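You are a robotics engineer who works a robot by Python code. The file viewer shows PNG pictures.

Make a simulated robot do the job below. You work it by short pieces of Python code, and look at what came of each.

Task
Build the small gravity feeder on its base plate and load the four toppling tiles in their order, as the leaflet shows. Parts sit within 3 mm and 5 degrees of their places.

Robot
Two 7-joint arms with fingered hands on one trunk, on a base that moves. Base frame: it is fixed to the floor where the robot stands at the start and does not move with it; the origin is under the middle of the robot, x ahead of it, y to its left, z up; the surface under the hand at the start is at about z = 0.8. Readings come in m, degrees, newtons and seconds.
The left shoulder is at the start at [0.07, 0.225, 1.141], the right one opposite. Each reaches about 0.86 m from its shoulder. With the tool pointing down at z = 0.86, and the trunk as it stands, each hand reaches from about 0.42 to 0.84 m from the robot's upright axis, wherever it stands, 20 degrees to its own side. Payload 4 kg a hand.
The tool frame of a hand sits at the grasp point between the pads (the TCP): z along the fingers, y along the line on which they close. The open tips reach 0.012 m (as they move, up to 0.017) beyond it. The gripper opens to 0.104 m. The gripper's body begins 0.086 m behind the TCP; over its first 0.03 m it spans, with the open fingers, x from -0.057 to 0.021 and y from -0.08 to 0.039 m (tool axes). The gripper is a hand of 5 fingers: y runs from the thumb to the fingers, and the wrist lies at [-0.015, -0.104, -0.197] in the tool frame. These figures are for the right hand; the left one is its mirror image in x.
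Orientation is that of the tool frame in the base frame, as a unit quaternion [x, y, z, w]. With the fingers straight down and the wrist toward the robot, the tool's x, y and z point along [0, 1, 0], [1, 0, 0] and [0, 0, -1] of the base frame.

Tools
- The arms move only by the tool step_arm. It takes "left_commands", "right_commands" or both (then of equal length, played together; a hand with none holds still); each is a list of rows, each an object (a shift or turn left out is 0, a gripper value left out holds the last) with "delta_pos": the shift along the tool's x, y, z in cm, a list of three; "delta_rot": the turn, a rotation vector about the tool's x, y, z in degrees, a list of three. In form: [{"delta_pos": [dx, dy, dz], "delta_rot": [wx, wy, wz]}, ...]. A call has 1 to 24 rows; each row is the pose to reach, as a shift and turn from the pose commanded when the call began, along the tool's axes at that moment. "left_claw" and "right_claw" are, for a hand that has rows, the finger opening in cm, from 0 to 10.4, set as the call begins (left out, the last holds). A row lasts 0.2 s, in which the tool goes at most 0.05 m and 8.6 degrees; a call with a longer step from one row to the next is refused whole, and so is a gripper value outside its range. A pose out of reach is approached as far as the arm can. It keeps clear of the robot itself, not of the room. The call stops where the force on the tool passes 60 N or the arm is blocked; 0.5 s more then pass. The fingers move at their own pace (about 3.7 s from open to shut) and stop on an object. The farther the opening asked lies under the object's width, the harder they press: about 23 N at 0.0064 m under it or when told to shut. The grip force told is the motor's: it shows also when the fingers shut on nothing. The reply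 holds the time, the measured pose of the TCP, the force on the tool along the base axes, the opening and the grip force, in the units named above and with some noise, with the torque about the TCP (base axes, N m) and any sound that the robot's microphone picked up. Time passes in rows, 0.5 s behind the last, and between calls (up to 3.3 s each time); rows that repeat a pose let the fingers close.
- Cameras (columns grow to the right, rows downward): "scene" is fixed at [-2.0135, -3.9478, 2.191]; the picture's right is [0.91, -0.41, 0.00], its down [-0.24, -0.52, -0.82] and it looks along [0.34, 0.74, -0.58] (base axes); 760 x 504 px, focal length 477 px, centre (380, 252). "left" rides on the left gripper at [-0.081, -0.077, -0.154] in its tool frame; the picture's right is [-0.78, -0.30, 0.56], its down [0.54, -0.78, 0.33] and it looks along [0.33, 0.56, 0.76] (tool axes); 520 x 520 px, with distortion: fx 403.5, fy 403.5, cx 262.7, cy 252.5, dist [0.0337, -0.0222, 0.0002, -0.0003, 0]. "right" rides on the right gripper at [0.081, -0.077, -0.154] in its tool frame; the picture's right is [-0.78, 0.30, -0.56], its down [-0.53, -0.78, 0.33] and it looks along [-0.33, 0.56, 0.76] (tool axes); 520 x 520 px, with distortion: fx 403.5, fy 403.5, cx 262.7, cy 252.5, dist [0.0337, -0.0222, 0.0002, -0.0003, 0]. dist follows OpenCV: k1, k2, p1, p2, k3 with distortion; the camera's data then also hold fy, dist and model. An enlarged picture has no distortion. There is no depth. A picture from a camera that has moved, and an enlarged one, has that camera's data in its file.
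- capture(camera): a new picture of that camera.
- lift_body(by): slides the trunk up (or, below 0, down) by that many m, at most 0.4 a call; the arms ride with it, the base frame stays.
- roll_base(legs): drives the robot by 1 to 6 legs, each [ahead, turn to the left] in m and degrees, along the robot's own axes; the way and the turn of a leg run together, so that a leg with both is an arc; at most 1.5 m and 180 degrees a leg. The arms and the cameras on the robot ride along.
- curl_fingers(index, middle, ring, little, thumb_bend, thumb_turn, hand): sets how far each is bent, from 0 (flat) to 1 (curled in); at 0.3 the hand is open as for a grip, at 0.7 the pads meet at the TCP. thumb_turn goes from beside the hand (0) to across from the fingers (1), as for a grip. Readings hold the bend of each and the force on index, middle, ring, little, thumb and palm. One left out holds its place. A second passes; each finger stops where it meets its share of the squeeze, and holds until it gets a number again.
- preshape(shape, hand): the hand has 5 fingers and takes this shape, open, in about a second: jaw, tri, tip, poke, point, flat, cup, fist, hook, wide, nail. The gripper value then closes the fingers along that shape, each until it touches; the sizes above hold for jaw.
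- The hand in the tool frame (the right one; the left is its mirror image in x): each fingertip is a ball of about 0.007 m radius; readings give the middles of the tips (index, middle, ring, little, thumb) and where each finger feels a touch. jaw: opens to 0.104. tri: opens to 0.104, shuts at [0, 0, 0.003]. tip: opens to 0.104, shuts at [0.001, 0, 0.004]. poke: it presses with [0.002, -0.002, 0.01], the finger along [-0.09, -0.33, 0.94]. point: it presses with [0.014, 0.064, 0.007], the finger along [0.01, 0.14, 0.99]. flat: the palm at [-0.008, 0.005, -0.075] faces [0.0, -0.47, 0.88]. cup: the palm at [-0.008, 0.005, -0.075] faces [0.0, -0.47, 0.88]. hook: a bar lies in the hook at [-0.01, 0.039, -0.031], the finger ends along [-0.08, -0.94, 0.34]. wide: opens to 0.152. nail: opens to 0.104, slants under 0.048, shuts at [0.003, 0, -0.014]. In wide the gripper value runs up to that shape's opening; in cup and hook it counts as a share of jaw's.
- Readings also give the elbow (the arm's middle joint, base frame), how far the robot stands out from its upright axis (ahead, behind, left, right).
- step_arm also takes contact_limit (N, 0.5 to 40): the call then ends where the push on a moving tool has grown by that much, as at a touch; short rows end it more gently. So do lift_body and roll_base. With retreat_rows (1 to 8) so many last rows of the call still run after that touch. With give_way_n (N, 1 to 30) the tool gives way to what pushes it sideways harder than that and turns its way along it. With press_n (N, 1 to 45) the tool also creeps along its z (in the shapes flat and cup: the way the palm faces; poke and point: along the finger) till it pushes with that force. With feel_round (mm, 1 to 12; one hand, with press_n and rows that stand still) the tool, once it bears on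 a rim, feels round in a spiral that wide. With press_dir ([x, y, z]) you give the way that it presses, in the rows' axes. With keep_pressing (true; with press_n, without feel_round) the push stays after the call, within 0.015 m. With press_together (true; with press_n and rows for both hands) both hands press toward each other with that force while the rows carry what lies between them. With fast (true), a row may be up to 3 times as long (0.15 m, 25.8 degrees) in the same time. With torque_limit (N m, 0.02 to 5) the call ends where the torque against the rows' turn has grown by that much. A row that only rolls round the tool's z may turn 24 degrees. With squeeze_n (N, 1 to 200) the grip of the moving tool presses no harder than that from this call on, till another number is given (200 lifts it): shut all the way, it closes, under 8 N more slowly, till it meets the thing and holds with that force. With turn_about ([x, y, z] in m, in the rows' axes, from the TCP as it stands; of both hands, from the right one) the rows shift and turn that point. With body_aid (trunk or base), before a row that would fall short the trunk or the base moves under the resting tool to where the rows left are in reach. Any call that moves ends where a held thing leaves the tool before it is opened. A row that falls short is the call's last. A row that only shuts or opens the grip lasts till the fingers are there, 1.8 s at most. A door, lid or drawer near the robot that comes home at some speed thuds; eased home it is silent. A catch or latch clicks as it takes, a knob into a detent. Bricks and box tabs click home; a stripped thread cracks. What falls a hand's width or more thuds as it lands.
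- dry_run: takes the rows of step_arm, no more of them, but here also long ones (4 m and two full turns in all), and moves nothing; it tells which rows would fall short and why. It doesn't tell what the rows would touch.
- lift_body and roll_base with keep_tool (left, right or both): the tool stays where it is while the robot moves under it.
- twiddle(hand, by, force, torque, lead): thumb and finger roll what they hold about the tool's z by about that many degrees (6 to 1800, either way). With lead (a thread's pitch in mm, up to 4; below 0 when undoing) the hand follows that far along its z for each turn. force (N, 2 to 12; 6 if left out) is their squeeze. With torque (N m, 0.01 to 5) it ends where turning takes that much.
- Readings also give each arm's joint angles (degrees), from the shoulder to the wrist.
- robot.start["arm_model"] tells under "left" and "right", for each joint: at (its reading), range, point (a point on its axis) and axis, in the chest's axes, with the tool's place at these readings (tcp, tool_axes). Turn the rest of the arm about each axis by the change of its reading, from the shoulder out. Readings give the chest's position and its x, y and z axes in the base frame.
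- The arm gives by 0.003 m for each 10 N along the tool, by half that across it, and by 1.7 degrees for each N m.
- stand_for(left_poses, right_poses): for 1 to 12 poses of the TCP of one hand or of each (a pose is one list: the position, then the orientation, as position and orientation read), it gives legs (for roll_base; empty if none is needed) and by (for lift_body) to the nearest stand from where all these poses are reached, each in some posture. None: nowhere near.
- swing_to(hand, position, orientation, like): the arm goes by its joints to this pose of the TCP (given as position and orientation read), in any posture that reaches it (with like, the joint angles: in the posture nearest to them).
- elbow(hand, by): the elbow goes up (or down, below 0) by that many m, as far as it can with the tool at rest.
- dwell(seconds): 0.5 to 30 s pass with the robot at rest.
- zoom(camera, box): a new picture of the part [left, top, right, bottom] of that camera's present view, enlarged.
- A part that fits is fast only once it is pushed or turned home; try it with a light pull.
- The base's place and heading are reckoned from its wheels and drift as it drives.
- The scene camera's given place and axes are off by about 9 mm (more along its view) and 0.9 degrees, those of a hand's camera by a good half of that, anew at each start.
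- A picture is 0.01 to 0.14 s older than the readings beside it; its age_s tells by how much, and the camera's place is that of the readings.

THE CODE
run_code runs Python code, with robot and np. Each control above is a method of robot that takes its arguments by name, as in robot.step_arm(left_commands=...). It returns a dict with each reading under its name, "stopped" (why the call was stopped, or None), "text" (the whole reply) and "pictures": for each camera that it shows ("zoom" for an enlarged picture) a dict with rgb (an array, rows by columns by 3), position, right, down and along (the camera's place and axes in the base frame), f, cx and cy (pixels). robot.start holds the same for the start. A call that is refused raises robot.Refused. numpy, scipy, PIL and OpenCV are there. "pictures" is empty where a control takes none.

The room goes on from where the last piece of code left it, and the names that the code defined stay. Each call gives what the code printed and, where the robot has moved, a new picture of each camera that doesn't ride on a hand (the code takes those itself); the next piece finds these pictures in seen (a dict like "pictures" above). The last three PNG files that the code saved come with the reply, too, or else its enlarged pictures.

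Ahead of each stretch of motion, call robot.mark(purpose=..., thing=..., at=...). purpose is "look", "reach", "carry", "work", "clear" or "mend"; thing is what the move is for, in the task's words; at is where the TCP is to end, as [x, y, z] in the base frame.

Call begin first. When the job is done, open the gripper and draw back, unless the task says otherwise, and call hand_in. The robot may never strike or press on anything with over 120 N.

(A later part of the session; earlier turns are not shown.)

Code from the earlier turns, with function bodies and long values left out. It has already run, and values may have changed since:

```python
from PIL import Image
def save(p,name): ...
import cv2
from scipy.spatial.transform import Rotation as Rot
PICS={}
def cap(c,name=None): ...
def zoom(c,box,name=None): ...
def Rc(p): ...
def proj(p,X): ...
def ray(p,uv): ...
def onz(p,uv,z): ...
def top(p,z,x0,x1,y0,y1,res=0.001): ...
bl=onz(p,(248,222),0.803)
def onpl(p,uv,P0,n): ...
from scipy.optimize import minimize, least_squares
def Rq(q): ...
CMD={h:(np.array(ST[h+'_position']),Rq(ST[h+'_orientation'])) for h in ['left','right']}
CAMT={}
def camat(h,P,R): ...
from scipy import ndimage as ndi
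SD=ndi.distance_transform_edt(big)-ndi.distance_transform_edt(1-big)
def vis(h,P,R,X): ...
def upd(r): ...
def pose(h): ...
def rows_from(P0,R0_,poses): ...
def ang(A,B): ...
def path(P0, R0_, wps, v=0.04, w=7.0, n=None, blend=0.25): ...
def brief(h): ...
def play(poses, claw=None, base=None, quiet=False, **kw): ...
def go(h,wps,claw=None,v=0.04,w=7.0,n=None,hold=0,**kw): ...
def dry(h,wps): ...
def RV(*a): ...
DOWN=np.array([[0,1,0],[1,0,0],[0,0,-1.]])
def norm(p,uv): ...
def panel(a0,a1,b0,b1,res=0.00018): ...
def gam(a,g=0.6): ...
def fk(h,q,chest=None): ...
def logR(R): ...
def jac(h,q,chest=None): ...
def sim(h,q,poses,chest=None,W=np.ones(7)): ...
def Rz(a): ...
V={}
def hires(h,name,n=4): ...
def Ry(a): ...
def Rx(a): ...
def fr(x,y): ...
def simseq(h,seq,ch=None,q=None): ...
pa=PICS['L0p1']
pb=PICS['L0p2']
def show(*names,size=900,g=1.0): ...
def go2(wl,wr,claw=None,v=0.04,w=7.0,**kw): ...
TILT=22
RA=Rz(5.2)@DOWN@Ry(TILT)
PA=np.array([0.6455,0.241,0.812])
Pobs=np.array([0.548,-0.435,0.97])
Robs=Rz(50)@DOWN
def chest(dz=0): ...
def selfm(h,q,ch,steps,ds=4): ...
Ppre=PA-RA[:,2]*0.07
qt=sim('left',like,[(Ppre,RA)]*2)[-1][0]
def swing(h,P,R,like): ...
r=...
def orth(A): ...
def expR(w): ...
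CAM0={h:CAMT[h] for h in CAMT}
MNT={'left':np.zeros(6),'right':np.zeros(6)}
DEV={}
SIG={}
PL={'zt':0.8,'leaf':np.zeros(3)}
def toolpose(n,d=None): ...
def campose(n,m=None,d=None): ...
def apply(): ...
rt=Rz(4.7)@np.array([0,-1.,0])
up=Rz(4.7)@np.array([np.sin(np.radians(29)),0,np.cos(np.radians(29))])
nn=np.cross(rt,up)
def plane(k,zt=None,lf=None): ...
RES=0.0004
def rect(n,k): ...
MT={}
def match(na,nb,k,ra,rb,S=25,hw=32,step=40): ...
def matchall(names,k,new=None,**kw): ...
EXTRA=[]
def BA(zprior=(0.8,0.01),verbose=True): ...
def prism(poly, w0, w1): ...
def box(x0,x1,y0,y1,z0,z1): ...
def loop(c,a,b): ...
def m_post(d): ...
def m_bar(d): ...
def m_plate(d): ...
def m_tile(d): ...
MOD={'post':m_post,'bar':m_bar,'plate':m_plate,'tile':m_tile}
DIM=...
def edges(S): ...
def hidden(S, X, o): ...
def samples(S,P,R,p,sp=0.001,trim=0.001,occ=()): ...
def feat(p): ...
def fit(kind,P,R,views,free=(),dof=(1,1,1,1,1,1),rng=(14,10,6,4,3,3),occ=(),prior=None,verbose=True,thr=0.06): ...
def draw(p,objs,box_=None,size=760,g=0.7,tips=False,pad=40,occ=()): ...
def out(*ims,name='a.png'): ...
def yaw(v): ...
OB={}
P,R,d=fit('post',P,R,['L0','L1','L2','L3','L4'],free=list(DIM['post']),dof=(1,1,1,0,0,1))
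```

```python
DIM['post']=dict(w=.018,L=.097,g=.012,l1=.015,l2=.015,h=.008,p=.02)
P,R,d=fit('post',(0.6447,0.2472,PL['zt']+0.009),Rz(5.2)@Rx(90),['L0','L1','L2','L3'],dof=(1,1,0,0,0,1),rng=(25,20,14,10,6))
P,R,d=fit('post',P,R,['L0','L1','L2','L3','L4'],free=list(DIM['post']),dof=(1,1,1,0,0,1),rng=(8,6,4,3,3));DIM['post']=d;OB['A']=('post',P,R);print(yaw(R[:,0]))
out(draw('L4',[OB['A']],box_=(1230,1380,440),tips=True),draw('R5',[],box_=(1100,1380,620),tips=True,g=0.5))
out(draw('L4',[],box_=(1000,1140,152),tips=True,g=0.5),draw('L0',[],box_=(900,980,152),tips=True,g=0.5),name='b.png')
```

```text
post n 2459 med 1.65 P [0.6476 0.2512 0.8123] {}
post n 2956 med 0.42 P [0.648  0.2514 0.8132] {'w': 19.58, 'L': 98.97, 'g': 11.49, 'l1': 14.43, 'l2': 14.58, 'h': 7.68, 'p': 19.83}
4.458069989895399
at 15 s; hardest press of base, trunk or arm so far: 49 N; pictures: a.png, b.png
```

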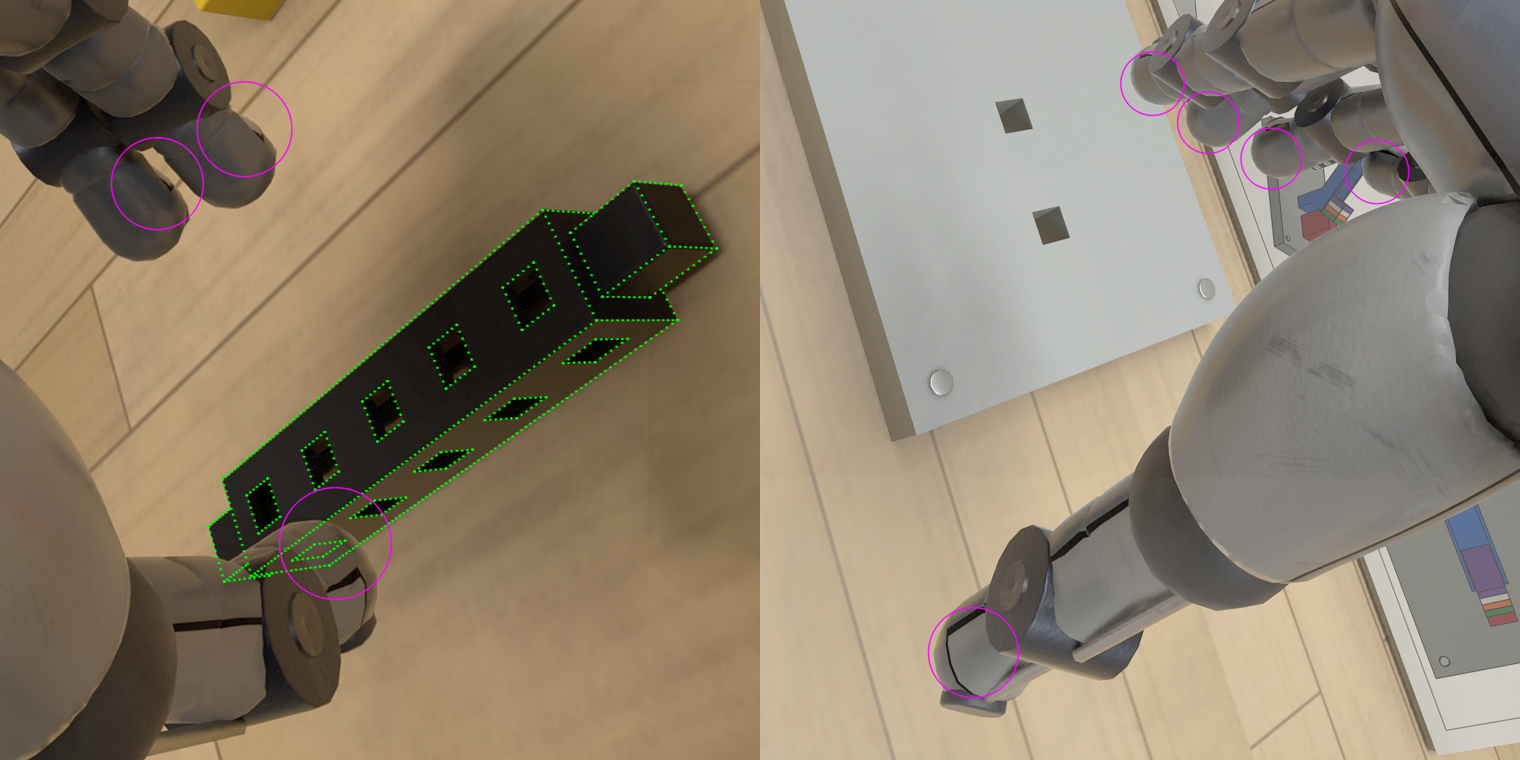

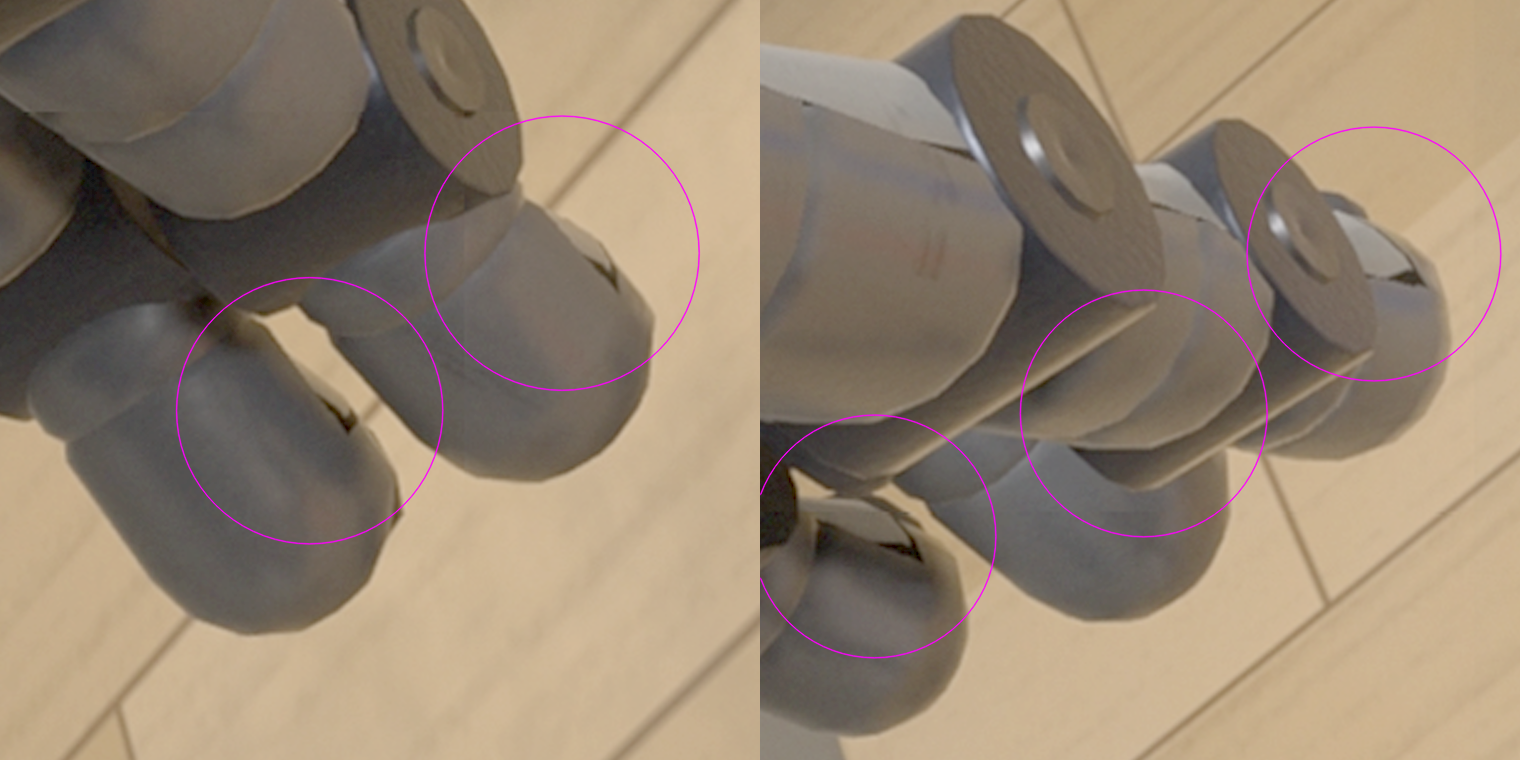

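```python
TIPOBS=[]
def addtips(n,c,s,lst,size=760):
    k=size/(2*s)
    for i,uv in lst: TIPOBS.append((n,V[n]['tips'][i],np.array(uv)/k+np.array(c)-s))
addtips('L4',(1000,1140),152,[(0,(527,354)),(1,(272,511))])
addtips('L0',(900,980),152,[(0,(574,344)),(1,(356,508)),(2,(96,624))])
addtips('R5',(1100,1380),620,[(0,(399,77)),(1,(453.5,119.5)),(2,(519,152))])
def tipres(m,cp):
    o=[]
    for n,t,uv in TIPOBS:
        p=V[n];h=p['hand'];c,A=CAM0[h];y=expR(m[h][3:])@A@(t-c-m[h][:3])
        o+=list((y[:2]/y[2]*p['f']+[p['cx'],p['cy']]-uv)/6)
    return o
EXTRA[:]=[tipres]
BA(zprior=(0.8,0.001))
LV=['L0','L1','L2','L3','L4']
def cen(n,uv0,zoomp,z):
    # pixel of an older zoom of the same view -> calibrated point at height z
    p=V[n];uv=(np.array(uv0,float)-[zoomp['cx'],zoomp['cy']])/zoomp['f']*p['f']+[p['cx'],p['cy']];return onz(p,uv,z)
zt=PL['zt']
c=cen('L0',[(57,329),(373,105),(414,162),(91,388)],pa,zt+.02).mean(0)-[0,0,.01]
P,R,d=fit('post',c,OB['A'][2],LV,free=list(DIM['post']),dof=(1,1,1,0,0,1),rng=(10,8,6,4,3,3));DIM['post']=d;OB['A']=('post',P,R);print(yaw(R[:,0]))
c=cen('L0',[(96,386),(340,60),(406,112),(156,452)],pb,zt+.02).mean(0)-[0,0,.01]
P,R,d=fit('post',c,Rz(25.3)@Rx(90),LV[:4],dof=(1,1,1,0,0,1),rng=(8,6,4,3,3));OB['B']=('post',P,R);print(yaw(R[:,0]))
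c=cen('L0',[(70,142),(161,50),(415,348),(309,449)],PICS['L0y'],zt+.02).mean(0)-[0,0,.01]
P,R,d=fit('bar',c,Rz(10-90),LV,free=list(DIM['bar']),dof=(1,1,1,0,0,1));DIM['bar']=d;OB['Y']=('bar',P,R);print(yaw(R[:,1]))
hs=onz(V['R5'],np.array([(1013-780,222),(1121-780,223),(1115-780,355),(1138-780,422)])*2080/780,zt+.02);print(hs)
RVs=['R1','R2','R3','R4','R5']
P,R,d=fit('plate',hs[:2].mean(0),Rz(4.9-90),RVs,free=list(DIM['plate']),dof=(1,1,1,0,0,1));DIM['plate']=d;OB['plate']=('plate',P,R);print(yaw(R[:,1]))
out(draw('L2',[OB['Y']]),draw('R5',[OB['plate']]))
```

```text
med res mm 0.007 prior chi2 30.6 92 zt 0.801 0.0007
L [-4.8  3.3 -3.7 -0.1  6.3 -4.5] [1.  1.2 1.4 2.7 1.1 2.5]
R [-3.3 -1.8  3.7 -0.9 -3.7  8.3] [1.  0.9 1.  2.4 2.6 1.8]
L0 [ 0.1  1.1  0.6 -0.3  0.9  0.8]
L1 [-0.7 -0.1 -0.4 -0.4  0.3  0.9]
L2 [-1.2  0.5  0.4 -0.2 -0.7 -0.6]
L3 [-1.2  0.4 -0.3  0.8  0.9 -0.3]
L4 [ 0.6 -0.3 -0.1  0.  -0.3  0.3]
R1 [ 1.9  0.1  0.4 -2.3  3.1  1. ]
R2 [-1.2 -0.4 -0.  -2.  -1.6 -0.4]
R3 [-0.3 -0.1  1.3 -0.5  0.1 -0.5]
R4 [-0.5  0.8 -0.3 -0.3 -0.2  0.5]
R5 [ 0.2 -0.2 -0.4  0.6  0.6 -0.3]
post n 2954 med 0.42 P [0.6522 0.2487 0.8109] {'w': 19.71, 'L': 99.64, 'g': 11.55, 'l1': 14.5, 'l2': 14.71, 'h': 7.76, 'p': 19.95}
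4.386904207930039
post n 1403 med 0.47 P [0.5419 0.2831 0.8111] {}
25.367581183889236
bar n 1943 med 0.23 P [0.8086 0.2614 0.8104] {'w': 29.46, 'L': 111.04, 't': 19.83, 'h': 12.8, 'p': 39.87}
10.580701082451586
[[ 0.5941 -0.2536  0.821 ]
 [ 0.6737 -0.247   0.821 ]
 [ 0.6414 -0.342   0.821 ]
 [ 0.6454 -0.3858  0.821 ]]
plate n 1207 med 0.08 P [ 0.6338 -0.2505  0.8208] {'a0': 49.73, 'a1': 189.99, 'w': 149.93, 't': 19.8, 'h': 12.75, 'p': 40.0, 'c': 92.02, 's': 136.03}
4.868779762658111
at 15 s; hardest press of base, trunk or arm so far: 49 N; pictures: a.png
```

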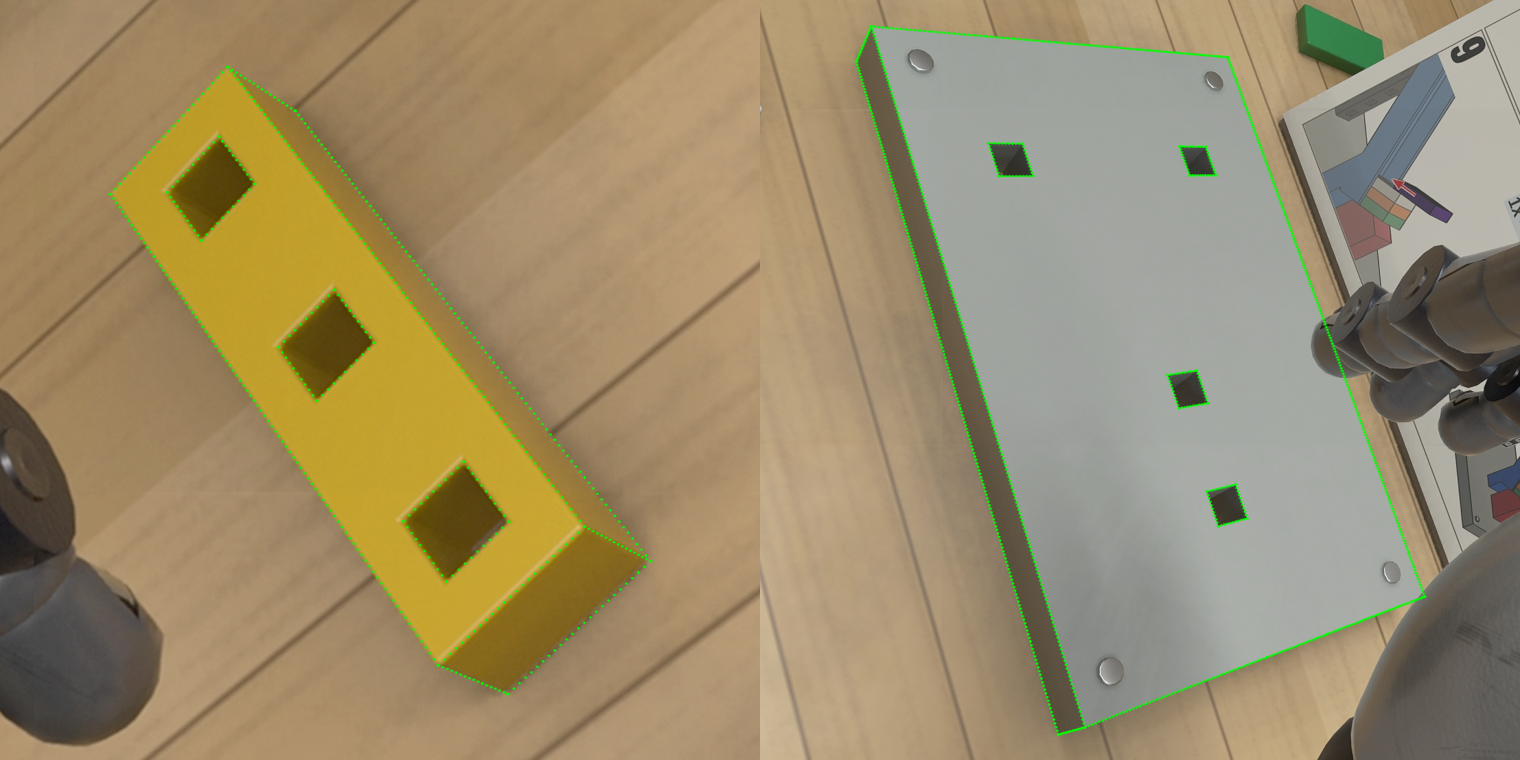

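```python
def postgrasp(o):
    _,P,R=o;a=yaw(R[:,0])
    return np.r_[(P+Rz(a)@[0,-0.007,0])[:2],0.8152],Rz(a)@DOWN@Ry(TILT)
PA,RA=postgrasp(OB['A'])
robot.mark(purpose='reach',thing='first black post',at=PA.tolist())
r=go('left',[(PA-RA[:,2]*0.025,RA),(PA,RA)],claw=3.6,v=0.015)
if not r['stopped']:
    r=play({'left':[(PA,RA)]*2},{'left':0});print(r['text'])
```

```text
left t 16.6 P [0.6526 0.2429 0.8162] q [0.667, 0.72, 0.131, -0.142] F [-0.1, 0.0, 0.7] T [-0.02, -0.04, -0.03] w 0.0368 g 0.0 ff [0.4, 0.0, 0.1, 0.1, 0.1, 0.0] J [20.2, 20.0, -32.1, 92.6, -10.0, -79.3, 28.8] stop None
left t 19.5 P [0.6524 0.2425 0.8164] q [0.667, 0.719, 0.132, -0.143] F [0.0, 0.7, 1.6] T [0.04, -0.03, 0.02] w 0.0147 g 15.8 ff [7.0, 7.7, 0.1, 0.0, 14.8, 0.0] J [20.3, 19.9, -32.2, 92.6, -10.1, -79.3, 28.8] stop None
t: 19.5
left_position: [0.6524, 0.2425, 0.8164]
left_orientation: [0.667, 0.719, 0.132, -0.143]
left_force: [0.0, 0.7, 1.6]
left_mean force: [-0.07, -0.02, 0.8]
left_wrist_torque: [0.04, -0.03, 0.02]
left_width: 0.0147
left_grip_force: 15.8
left_shape: tri
left_bend: [0.66, 0.66, 1.0, 1.0, 0.63, 1.0]
left_finger forces: [7.0, 7.7, 0.1, 0.0, 14.8, 0.0]
left_fingertips: [[-0.0089, 0.0133, 0.0022], [0.0083, 0.0132, 0.0034], [0.0248, -0.0056, -0.0652], [0.0367, -0.0061, -0.0704], [0.0006, -0.0167, 0.0033]]
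left_touch: [[-0.0091, 0.0075, 0.003], [0.0087, 0.0077, 0.0028], -, -, [0.0004, -0.0124, 0.0035]]
left_joint angles: [20.3, 19.9, -32.2, 92.6, -10.1, -79.3, 28.8]
left_elbow: [0.2846, 0.3292, 0.9702]
right_position: [0.5481, -0.4347, 0.9703]
right_orientation: [0.342, 0.94, 0.001, 0.003]
right_force: [-0.3, -0.1, -0.1]
right_mean force: [-0.17, -0.04, -0.11]
right_wrist_torque: [0.0, 0.02, -0.03]
right_width: 0.1042
right_grip_force: 0.1
right_shape: jaw
right_bend: [0.3, 0.3, 0.3, 0.3, 0.3, 0.97]
right_finger forces: [0.1, 0.0, 0.0, 0.0, 0.0, 0.0]
right_fingertips: [[0.0056, 0.0583, 0.0031], [-0.0112, 0.0595, 0.0037], [-0.0279, 0.0591, 0.0001], [-0.0427, 0.0578, -0.0187], [0.0003, -0.0587, 0.002]]
right_joint angles: [93.5, 87.1, -110.0, 96.8, 119.6, -47.9, -56.3]
right_elbow: [0.1973, -0.5536, 1.2547]
left joints allow a turn about the tool's z of: [150.0, -120.0]
trunk travel left (down, up): [-0.755, 0.185]
robot x, y, heading: [0.0867, -0.0008, -0.1]
stands out: [0.615, 0.27, 0.403, 0.611]
chest position: [0.09, -0.0, 1.2584]
chest axes: [[1.0, -0.0006, 0.0002], [0.0006, 1.0, 0.0002], [-0.0002, -0.0002, 1.0]]
hardest press of base, trunk or arm so far: 49 N
stops so far: 1
at 20 s; hardest press of base, trunk or arm so far: 49 N; pictures: scene
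```

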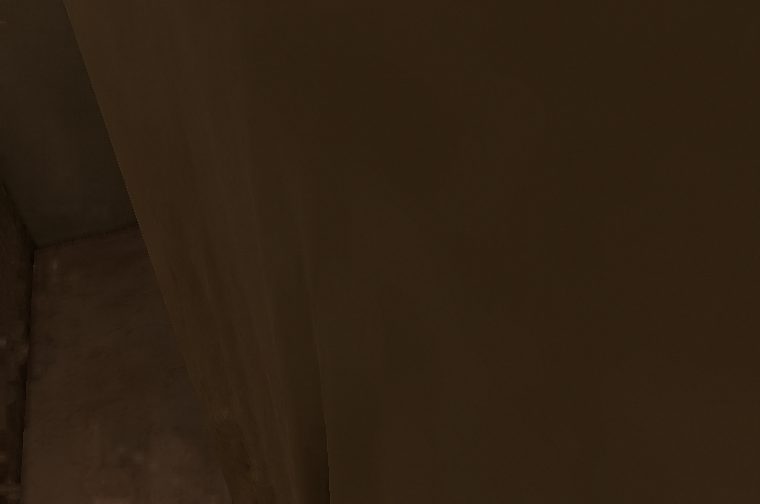

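```python
hires('left','L5');apply()
out(draw('L5',[OB['A']],box_=(1040,1300,600),tips=True))
```

```text
at 20 s; hardest press of base, trunk or arm so far: 49 N; pictures: a.png
```

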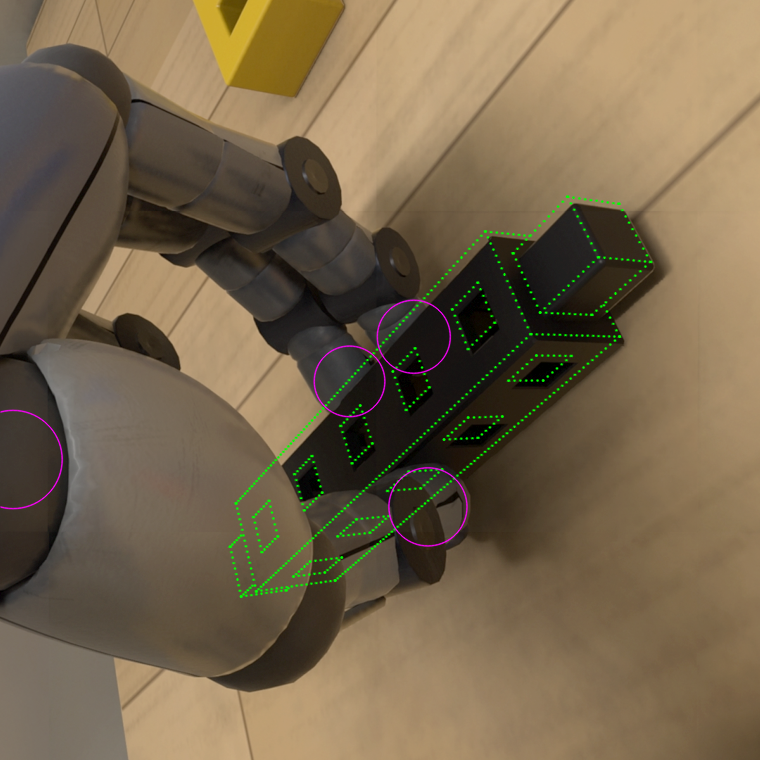

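```python
def skip(n,c,s,polys,size=760):
    N=V[n]['rgb'].shape[0];m=np.zeros((N,N),np.uint8);k=size/(2*s)
    for pl in polys: cv2.fillPoly(m,[(np.array(pl)/k+np.array(c)-s).astype(np.int32)],1)
    V[n]['skip']=m;return m
SKL=skip('L5',(1040,1300),600,[[(0,330),(150,345),(280,455),(312,500),(380,485),(420,458),(475,485),(472,550),(430,600),(300,700),(0,700)]])
P,R,_=fit('post',OB['A'][1]+[-.0012,0,0],OB['A'][2],['L5'],rng=(8,6,4,3,3))
def inhand(n,P,R):
    Pt,Rt=toolpose(n);return Rt.T@(P-Pt),Rt.T@R
def toolfor(G,P,R):
    Rt=R@G[1].T;return np.array(P)-Rt@G[0],Rt
G=inhand('L5',P,R);print(G)
PP,RP=OB['plate'][1:];YB=yaw(RP[:,1])
def plate(a,s,u=0): return PP+RP@np.array([a,s,u])
Z=np.array([0,0,1.])
Pt,Rt=toolfor(G,plate(0,0.04,0.05+0.015+0.012),Rz(YB));print(Pt)
def mixR(A,B,s): return A@expR(logR(A.T@B)*s)
wp=[(PA+[0,-0.005,0.04],RA),(PA+[0,-0.06,0.10],mixR(RA,Rt,0.15)),(Pt+[0,0.07,0.04],mixR(RA,Rt,0.92)),(Pt+[0,0.01,0.02],Rt),(Pt,Rt)]
simseq('left',[('w',)+w for w in wp])
robot.mark(purpose='carry',thing='first black post',at=(Pt-0.027*Z).tolist())
r=go('left',wp,v=0.038);print(r['left_elbow'],r['left_touch'])
```

```text
post n 331 med 0.52 P [0.6508 0.249  0.8102] {}
(array([ 0.0037, -0.0011,  0.0082]), array([[ 0.0018,  0.3796, -0.9251],
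       [ 0.9999,  0.0133,  0.0074],
       [ 0.0151, -0.925 , -0.3796]]))
[ 0.6741 -0.2409  0.9044]
   w [ 22.  20. -31.  98.  -8. -86.  26.] el [0.295 0.328 0.975] wr [0.553 0.169 1.044] err 0.0 0.0 el ymax 0.328 min|J6| 81
   w [ 25.  16. -26. 105.  -0. -92.  27.] el [0.311 0.305 0.976] wr [0.549 0.159 1.112] err 0.0 0.0 el ymax 0.326 min|J6| 86
   w [ 18. -16. -22.  82.  19. -42.  43.] el [0.276 0.126 0.965] wr [ 0.552 -0.003  1.028] err 0.0 0.0 el ymax 0.3 min|J6| 42
   w [ 20. -20. -25.  68.  25. -27.  40.] el [0.283 0.103 0.977] wr [ 0.551 -0.054  0.985] err 0.0 0.0 el ymax 0.123 min|J6| 27
   w [ 22. -20. -26.  62.  28. -22.  39.] el [0.289 0.102 0.98 ] wr [ 0.551 -0.064  0.965] err 0.0 0.0 el ymax 0.102 min|J6| 22
left t 23.6 P [ 0.6735 -0.2423  0.9047] q [0.559, 0.616, -0.371, 0.413] F [0.1, 0.8, -0.9] T [0.0, -0.01, 0.0] w 0.0144 g 15.4 ff [5.9, 8.6, 0.1, 0.0, 14.5, 0.0] J [32.7, -7.4, -53.4, 62.2, 5.6, -16.6, 92.7] stop None
[0.3491, 0.1692, 0.9939] [[-0.0088, 0.0083, 0.0039], [0.007, 0.0083, 0.0038], None, None, [0.0002, -0.0122, 0.0032]]
at 24 s; hardest press of base, trunk or arm so far: 49 N; pictures: scene
```

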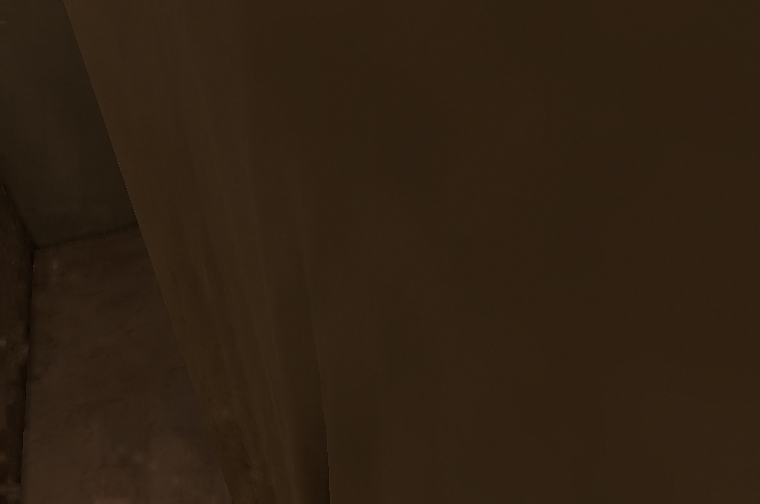

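```python
hires('left','L6');hires('right','R6');DEV['R6']=DEV['R5'].copy();V['R6']['tool']=V['R5']['tool'];apply()
def held(n,G):
    Pt,Rt=toolpose(n);return Pt+Rt@G[0],Rt@G[1]
o=('post',)+held('L6',G)
out(draw('L6',[o,OB['plate']],box_=(1040,1040,1040)),draw('R6',[o,OB['plate']],box_=(700,600,700)))
```

```text
at 24 s; hardest press of base, trunk or arm so far: 49 N; pictures: a.png
```

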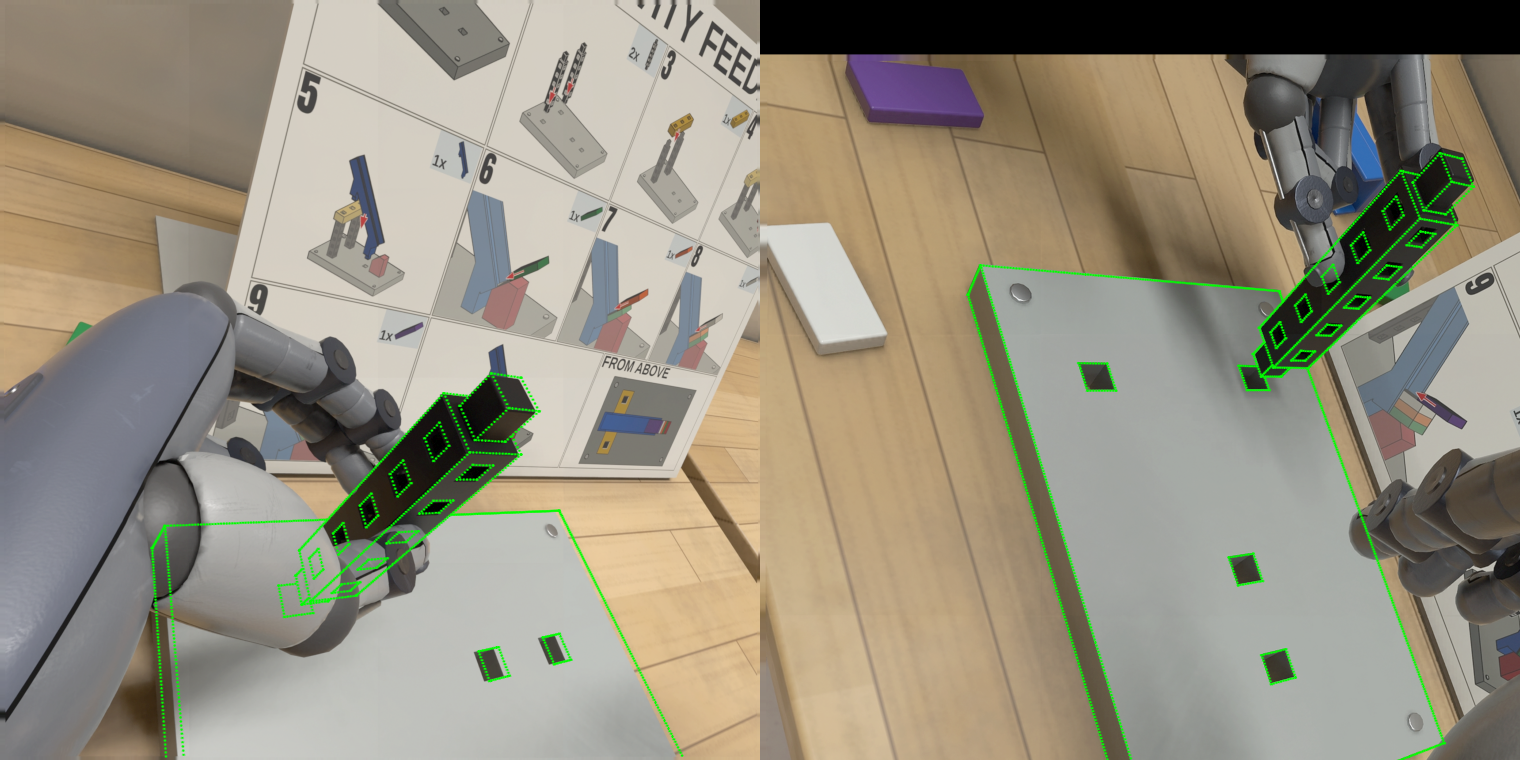

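```python
matchall(['L2','L4','L5','R2','R3','R4','R5','R6','L6'],'t',new=['L5','L6','R6'],S=16)
matchall(['R2','R3','R5','R6','L6'],'l',new=['L6','R6'],S=16)
BA(zprior=(0.8,0.001))
P,R,d=fit('plate',PP,RP,RVs+['L6','R6'],free=list(DIM['plate']),dof=(1,1,1,0,0,1),rng=(10,6,4,3,3));DIM['plate']=d;OB['plate']=('plate',P,R);PP,RP=P,R;YB=yaw(RP[:,1]);print(YB)
V['L6']['skip']=SKL
P,R,_=fit('post',*held('L6',G),['L6','R6'],rng=(10,8,6,4,3,3))
def rel(P,R,pt=(0,0,0),Rref=None):
    Rref=Rz(YB) if Rref is None else Rref
    print('in plate (a,s,u) mm',(RP.T@(P+R@np.array(pt)-PP)*1e3).round(2),'rot deg',np.degrees(logR(R@Rref.T)).round(2))
rel(P,R,(0,0,-0.0645));G=inhand('L6',P,R);print(G)
o=('post',P,R)
out(draw('L6',[o,OB['plate']],box_=(1250,1450,480)),draw('R6',[o,OB['plate']],box_=(1100,400,260)))
```

```text
t  L2-L5:43 L4-L5:50 R2-L6:15 R3-L6:23 R4-L6:19 R5-R6:75
l  R2-R6:49 R2-L6:192 R3-R6:52 R3-L6:113 R5-R6:50 R5-L6:22 R6-L6:22
med res mm 0.008 prior chi2 45.5 110 zt 0.8006 0.0005
L [-5.9  3.5 -4.2  3.1  6.9 -0.1] [0.5 0.6 0.7 1.1 0.8 1. ]
R [-3.8 -1.5  4.  -2.  -1.8  9. ] [0.6 0.7 0.8 1.1 1.3 1. ]
L0 [-0.1  0.6  0.6  0.4  0.2  0.5]
L1 [-0.8 -0.1 -0.4  0.3 -0.3  0.6]
L2 [-1.2  0.3  0.4  0.5 -0.8 -0.9]
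L3 [-1.2  0.3 -0.1  1.4  0.8 -0.6]
L4 [ 0.6 -0.5 -0.1  0.8  1.2  0.1]
L5 [ 0.   0.3 -0.3 -1.1 -1.6  0.7]
L6 [ 0.1 -0.4  0.5 -0.8  0.1 -0.3]
R1 [ 1.4  0.3  0.5 -2.1  3.2  1.4]
R2 [-1.8  0.1 -0.1 -1.9 -1.5  0. ]
R3 [-0.8  0.3  1.3 -0.4  0.1 -0. ]
R4 [-1.   1.  -0.4 -0.1 -0.2  0.9]
R5 [ 0.1 -0.  -0.3  1.   0.6  0.3]
R6 [ 0.3  0.  -0.3 -0.8 -0.2 -1. ]
plate n 1821 med 0.09 P [ 0.6335 -0.2499  0.8206] {'a0': 49.9, 'a1': 189.87, 'w': 149.78, 't': 19.84, 'h': 12.73, 'p': 39.96, 'c': 91.98, 's': 135.96}
4.970473447972573
post n 926 med 0.62 P [ 0.6724 -0.2485  0.8995] {}
in plate (a,s,u) mm [ 2.61 38.77 14.41] rot deg [-0.63  0.09  0.58]
(array([ 0.0031, -0.0017,  0.0074]), array([[ 0.0055,  0.3929, -0.9196],
       [ 1.    ,  0.0028,  0.0071],
       [ 0.0053, -0.9196, -0.3929]]))
at 24 s; hardest press of base, trunk or arm so far: 49 N; pictures: a.png
```

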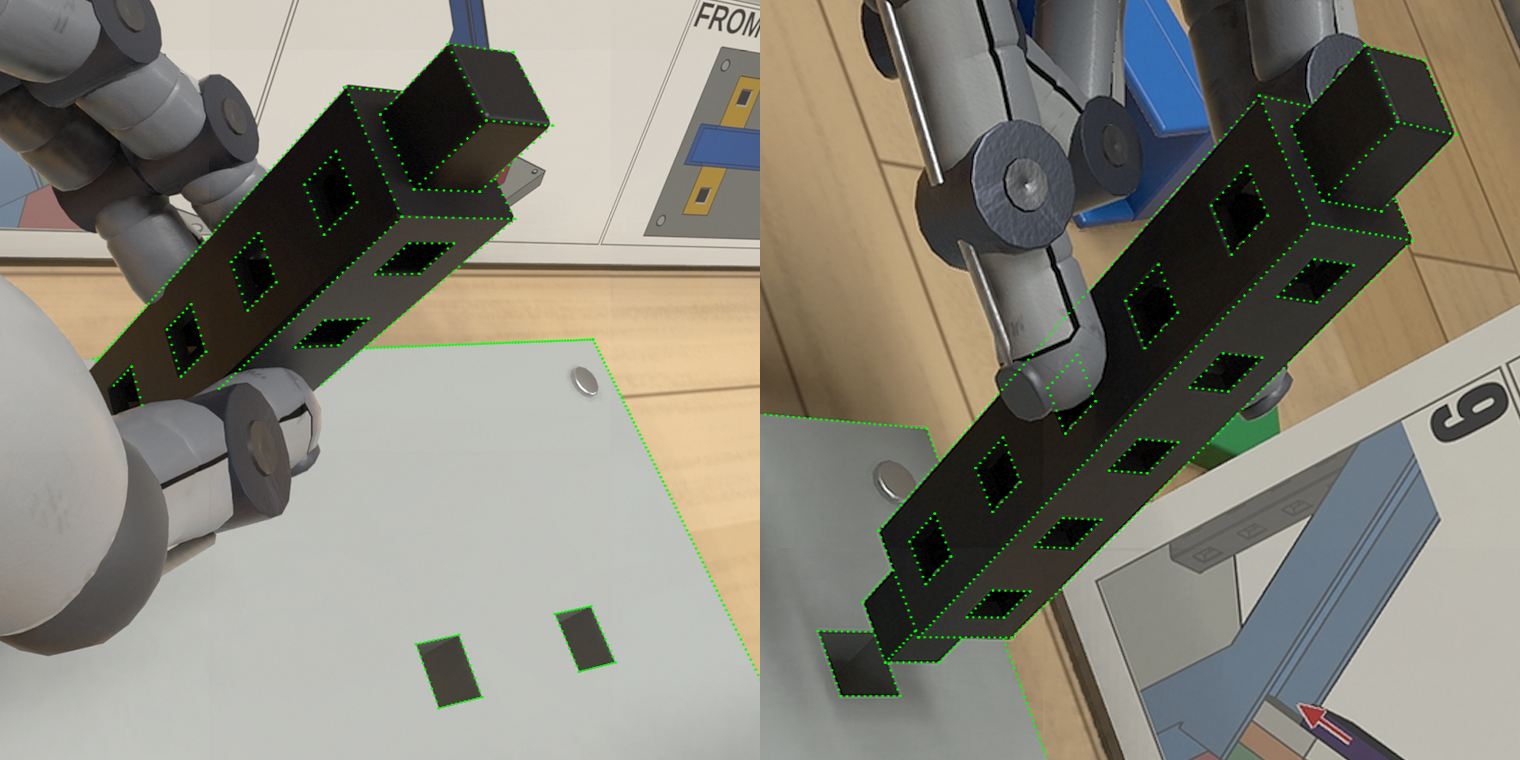

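```python
RC={}
def rectc(n,k):
    key=(n,k);sig=(tuple(V[n]['position']),PL['zt'])
    if key not in RC or RC[key][0]!=sig: RC[key]=(sig,rect(n,k))
    return RC[key][1]
def loc(n,refs,S=14):
    apply();p=V[n];L=[];s=''
    for k in'tl':
        rn=rect(n,k)
        for a in refs:
            m=match(a,n,k,rectc(a,k),rn,S=S)
            if (a,n,k) in MT:
                M=MT.pop((a,n,k));O,e1,e2=plane(k);L.append((M,O,e1,e2,onpl(V[a],M[:,:2],O,np.cross(e1,e2))));s+=f' {a}{k}:{m}'
    if not L: print(n,'no matches');return
    def res(x):
        o,B=campose(n,None,x);r=[]
        for M,O,e1,e2,Xa in L:
            nr=np.cross(e1,e2);v=np.c_[(M[:,2:4]-[p['cx'],p['cy']])/p['f'],np.ones(len(M))]@B
            X=o+v*(((O-o)@nr)/(v@nr))[:,None]
            r.append(np.einsum('nij,nj->ni',M[:,4:].reshape(-1,2,2),(X-Xa)@np.c_[e1,e2]).ravel()/0.00003)
        return np.r_[np.concatenate(r),x[:3]/0.002,x[3:]/0.004]
    x=np.zeros(6)
    for c in(30,5,1.5): sol=least_squares(res,x,loss='cauchy',f_scale=c,x_scale=1e-3);x=sol.x
    DEV[n]=x;apply();print(n,s,'med',np.median(abs(sol.fun)).round(2),'dev',(x*1e3).round(1))
def corr(h,P,R,P2,R2):
    # tool pose that takes the held part from (P,R) to (P2,R2)
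    D=R2@R.T;Pc,Rc_=CMD[h];return np.array(P2)+D@(Pc-P),D@Rc_
Pt,Rt=corr('left',P,R,plate(0,0.04,0.0645+0.003),Rz(YB))
r=go('left',[(Pt,Rt)],n=3)
hires('left','L7');hires('right','R7');V['L7']['skip']=SKL
loc('L7',['L6']);loc('R7',['R5','R6'])
P,R,_=fit('post',*held('L7',G),['L7','R7'],rng=(8,6,4,3,3));rel(P,R,(0,0,-0.0645));o=('post',P,R)
out(draw('R7',[o,OB['plate']],box_=(950,560,110),size=500))
```

```text
left t 24.6 P [ 0.6743 -0.24    0.8926] q [0.564, 0.614, -0.369, 0.41] F [-0.1, -1.1, 0.2] T [0.0, 0.0, 0.02] w 0.0148 g 15.9 ff [6.4, 8.2, 0.0, 0.0, 14.5, 0.0] J [34.1, -6.4, -56.3, 60.1, 3.8, -14.6, 97.2] stop None
L7  L6t:24 L6l:186 med 0.39 dev [0.3 0.2 0.6 0.9 2.1 1. ]
R7  R5t:72 R6t:71 R5l:53 R6l:54 med 0.27 dev [-0.2  0.6 -0.4 -0.7  0.2  0.9]
post n 923 med 0.69 P [ 0.6736 -0.2455  0.8876] {}
in plate (a,s,u) mm [-0.71 40.94  2.44] rot deg [-0.17 -0.53 -0.49]
at 25 s; hardest press of base, trunk or arm so far: 49 N; pictures: scene, a.png
```

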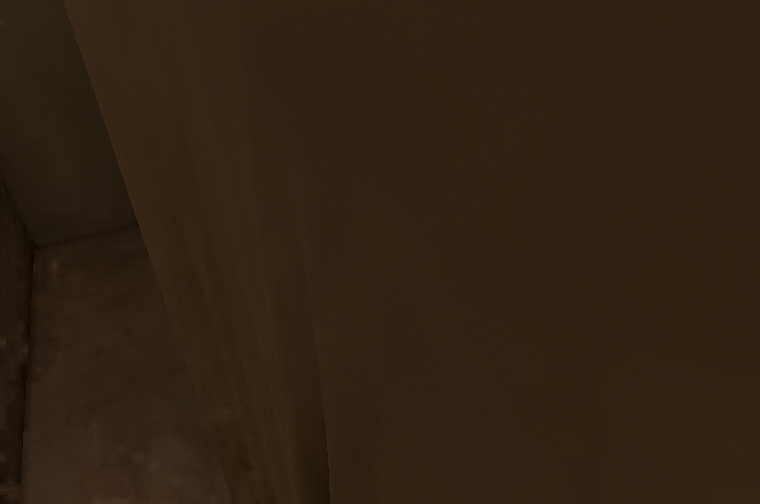

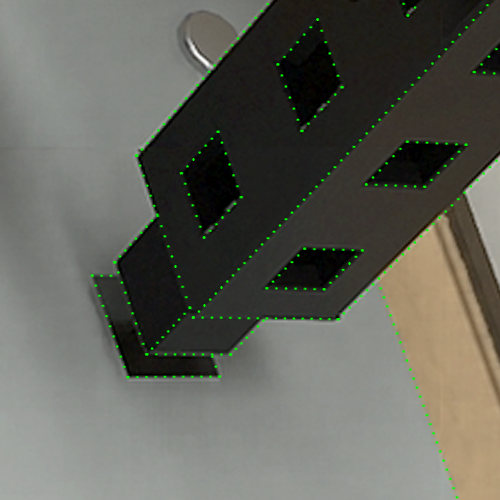

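```python
tip=P+R@[0,0,-0.0645];dl=plate(0,0.04)-tip;dl[2]=0
Pc,Rc_=CMD['left']
ps=[(Pc+dl-Z*z,Rc_) for z in(0.0005,0.0015,0.003,0.005,0.008,0.011,0.014,0.016,0.018,0.019)]
r=play({'left':ps},contact_limit=4);print(r['text'].split('\n')[-3:],Pc)
```

```text
left t 27.1 P [ 0.6744 -0.2387  0.8763] q [0.565, 0.613, -0.371, 0.411] F [0.6, -0.6, 3.5] T [0.0, -0.01, -0.02] w 0.0151 g 23.0 ff [7.3, 9.2, 0.0, 0.0, 15.9, 0.0] J [37.6, -5.4, -64.5, 56.0, -13.2, -11.5, 122.3] stop None
['chest axes: [[1.0, -0.0006, -0.0001], [0.0006, 1.0, 0.0001], [0.0001, -0.0001, 1.0]]', 'hardest press of base, trunk or arm so far: 49 N', 'stops so far: 1'] [ 0.675  -0.2389  0.8931]
at 27 s; hardest press of base, trunk or arm so far: 49 N; pictures: scene
```

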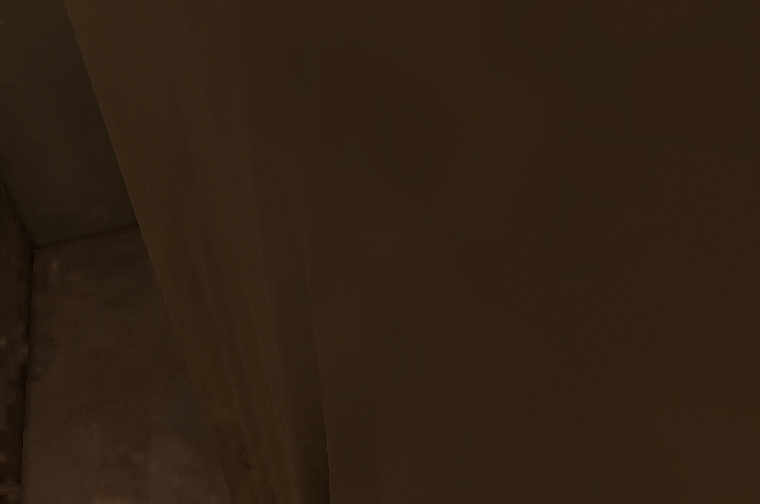

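```python
hires('left','L8');hires('right','R8');V['L8']['skip']=SKL
loc('L8',['L6']);loc('R8',['R5','R6'])
P,R,_=fit('post',*held('L8',G),['L8','R8'],rng=(8,6,4,3,3),occ=[OB['plate']]);rel(P,R,(0,0,-0.05));o=('post',P,R)
out(draw('R8',[o,OB['plate']],box_=(950,560,110),size=500),draw('R8',[],box_=(950,560,110),size=500));print(r['text'])
```

```text
L8  L6t:27 L6l:162 med 0.62 dev [-0.4 -1.9 -0.3  2.1  1.5  4. ]
R8  R5t:84 R6t:64 R5l:53 R6l:53 med 0.31 dev [-0.5  0.5 -0.3  1.  -0.8  0.9]
post n 881 med 0.64 P [ 0.6729 -0.2463  0.8707] {}
in plate (a,s,u) mm [-0.09 39.66  0.1 ] rot deg [-0.12 -0.06 -0.38]
t: 27.1
left_position: [0.6744, -0.2387, 0.8763]
left_orientation: [0.565, 0.613, -0.371, 0.411]
left_force: [0.6, -0.6, 3.5]
left_wrist_torque: [0.0, -0.01, -0.02]
left_width: 0.0151
left_grip_force: 23.0
left_shape: tri
left_bend: [0.66, 0.66, 1.0, 1.0, 0.62, 1.0]
left_finger forces: [7.3, 9.2, 0.0, 0.0, 15.9, 0.0]
left_fingertips: [[-0.0095, 0.0133, 0.0049], [0.0091, 0.0128, 0.0029], [0.0257, -0.005, -0.0662], [0.0375, -0.0064, -0.0712], [-0.0003, -0.0171, 0.0025]]
left_touch: [[-0.0095, 0.0083, 0.0038], [0.0089, 0.0078, 0.0033], -, -, [-0.0001, -0.0115, 0.0027]]
left_joint angles: [37.6, -5.4, -64.5, 56.0, -13.2, -11.5, 122.3]
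left_elbow: [0.366, 0.1759, 1.0051]
right_position: [0.5483, -0.4345, 0.9702]
right_orientation: [0.342, 0.94, 0.0, 0.003]
right_force: [-0.4, -0.7, -0.3]
right_wrist_torque: [0.01, -0.04, 0.01]
right_width: 0.1042
right_grip_force: 0.1
right_shape: jaw
right_bend: [0.3, 0.3, 0.3, 0.3, 0.3, 0.97]
right_finger forces: [0.1, 0.0, 0.0, 0.0, 0.0, 0.0]
right_fingertips: [[0.0056, 0.0583, 0.0031], [-0.0112, 0.0595, 0.0037], [-0.0279, 0.0591, 0.0001], [-0.0427, 0.0578, -0.0187], [0.0003, -0.0587, 0.002]]
right_joint angles: [93.4, 87.1, -110.0, 96.7, 119.6, -47.8, -56.4]
right_elbow: [0.1963, -0.5542, 1.2574]
left joints allow a turn about the tool's z of: [10.0, -80.0]
trunk travel left (down, up): [-0.755, 0.185]
robot x, y, heading: [0.0867, -0.0008, -0.1]
stands out: [0.634, 0.27, 0.308, 0.611]
chest position: [0.0905, 0.0002, 1.26]
chest axes: [[1.0, -0.0006, -0.0001], [0.0006, 1.0, 0.0001], [0.0001, -0.0001, 1.0]]
hardest press of base, trunk or arm so far: 49 N
stops so far: 1
at 27 s; hardest press of base, trunk or arm so far: 49 N; pictures: a.png
```

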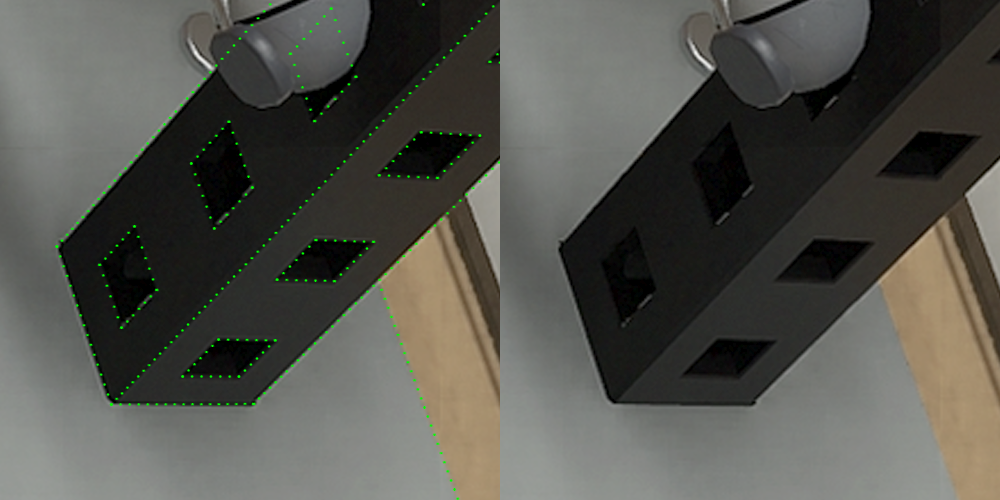

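```python
OB['A']=o
P,R,d=fit('post',*OB['B'][1:],LV[:4],dof=(1,1,1,0,0,1),rng=(8,6,4,3,3));OB['B']=('post',P,R)
PB,RB=postgrasp(OB['B']);PBpre=PB-RB[:,2]*0.045
Pc,Rc_=CMD['left'];Pw=Pc-Rc_[:,2]*0.05
pts=np.array([(0.6,0.01,0.82),(0.56,-0.015,0.82),(0.53,0.04,0.82),(0.58,0.07,0.82),(0.75,0.12,0.83),(0.83,-0.1,0.83),(0.57,0.12,0.81)])
for s in(0.4,0.55,0.7):
  for sr in (0.2,0.4,0.6):
    Pm=Pw+(PBpre-Pw)*s+Z*0.05;Rm=mixR(Rc_,RB,sr);print(s,sr,Pm.round(3),vis('left',Pm,Rm,pts).round(0))
qB=sim('left',[5,16,-23,112,-23,-100,35],[(PBpre,RB)]*2)[-1];print(qB)
```

```text
post n 1403 med 0.49 P [0.5412 0.2816 0.811 ] {}
0.4 0.2 [ 0.623 -0.012  0.929] [  8.   2. -86.  20. -45.  43. -28.]
0.4 0.4 [ 0.623 -0.012  0.929] [-28.  20. -45.  46. -75. 105.  24.]
0.4 0.6 [ 0.623 -0.012  0.929] [-12.   1. -12.  -1. -41. 106.  37.]
0.55 0.2 [0.605 0.056 0.923] [ -9.   8. -21.   4. -65. 101.  39.]
0.55 0.4 [0.605 0.056 0.923] [ 32.  52.   3. -30. -43. 112.  20.]
0.55 0.6 [0.605 0.056 0.923] [ 80.  80.  20. -11. -11.  47. -22.]
0.7 0.2 [0.587 0.124 0.918] [ 72.  90.  33.  -5. -18. 121. -19.]
0.7 0.4 [0.587 0.124 0.918] [ 93.  34.  47.  43.  18.  44. -21.]
0.7 0.6 [0.587 0.124 0.918] [ 31. -42.  56.  90.  59. -49.  15.]
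(array([   8.3069,   14.6507,  -23.8641,  111.6053,  -24.5758, -101.1698,   34.9804]), array([0.2251, 0.3008, 0.9448]), np.float64(2.5438405243138006e-16), np.float64(5.9792569309500224e-05))
at 27 s; hardest press of base, trunk or arm so far: 49 N; pictures: none, as the robot has not moved
```

```python
Pm=np.array([0.60,0.11,0.955]);Rm=mixR(Rc_,RB,0.38);print(vis('left',Pm,Rm,pts).round(0))
q=simseq('left',[('w',Pw,Rc_),('m',Pm,Rm)])
if fk('left',q)[2][3][1]<0.36:
    robot.mark(purpose='work',thing='first black post',at=(Pc-Z*0.002).tolist())
    r=play({'left':[(Pc-Z*0.001,Rc_),(Pc-Z*0.002,Rc_)]},contact_limit=10);print([l for l in r['text'].split('\n') if 'sound' in l or 'click' in l or 'hear' in l])
    robot.mark(purpose='clear',thing='first black post',at=Pw.tolist())
    r=play({'left':[(Pc+Z*0.001,Rc_)]*3},{'left':4.5})
    robot.mark(purpose='reach',thing='second black post',at=PB.tolist())
    r=go('left',[(Pw,Rc_),(Pm,Rm)]);print(r['left_elbow'],r['stands out'])
    hires('left','L9');hires('right','R9');apply();show('L9','R9',size=780)
```

```text
[ 84.  76.  19.   2. -11.  76. -16.]
   w [ 39.   5. -68.  69.  -7. -16. 123.] el [0.373 0.235 1.007] wr [ 0.549 -0.016  0.956] err 0.0 0.0 el ymax 0.235 min|J6| 13
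   m [ 61.  55. -84. 121.  30. -52. 106.] el [0.344 0.482 1.162] wr [0.482 0.207 1.118] err 0.0 0.0 el ymax 0.482 min|J6| 18
at 27 s; hardest press of base, trunk or arm so far: 49 N; pictures: none, as the robot has not moved
```

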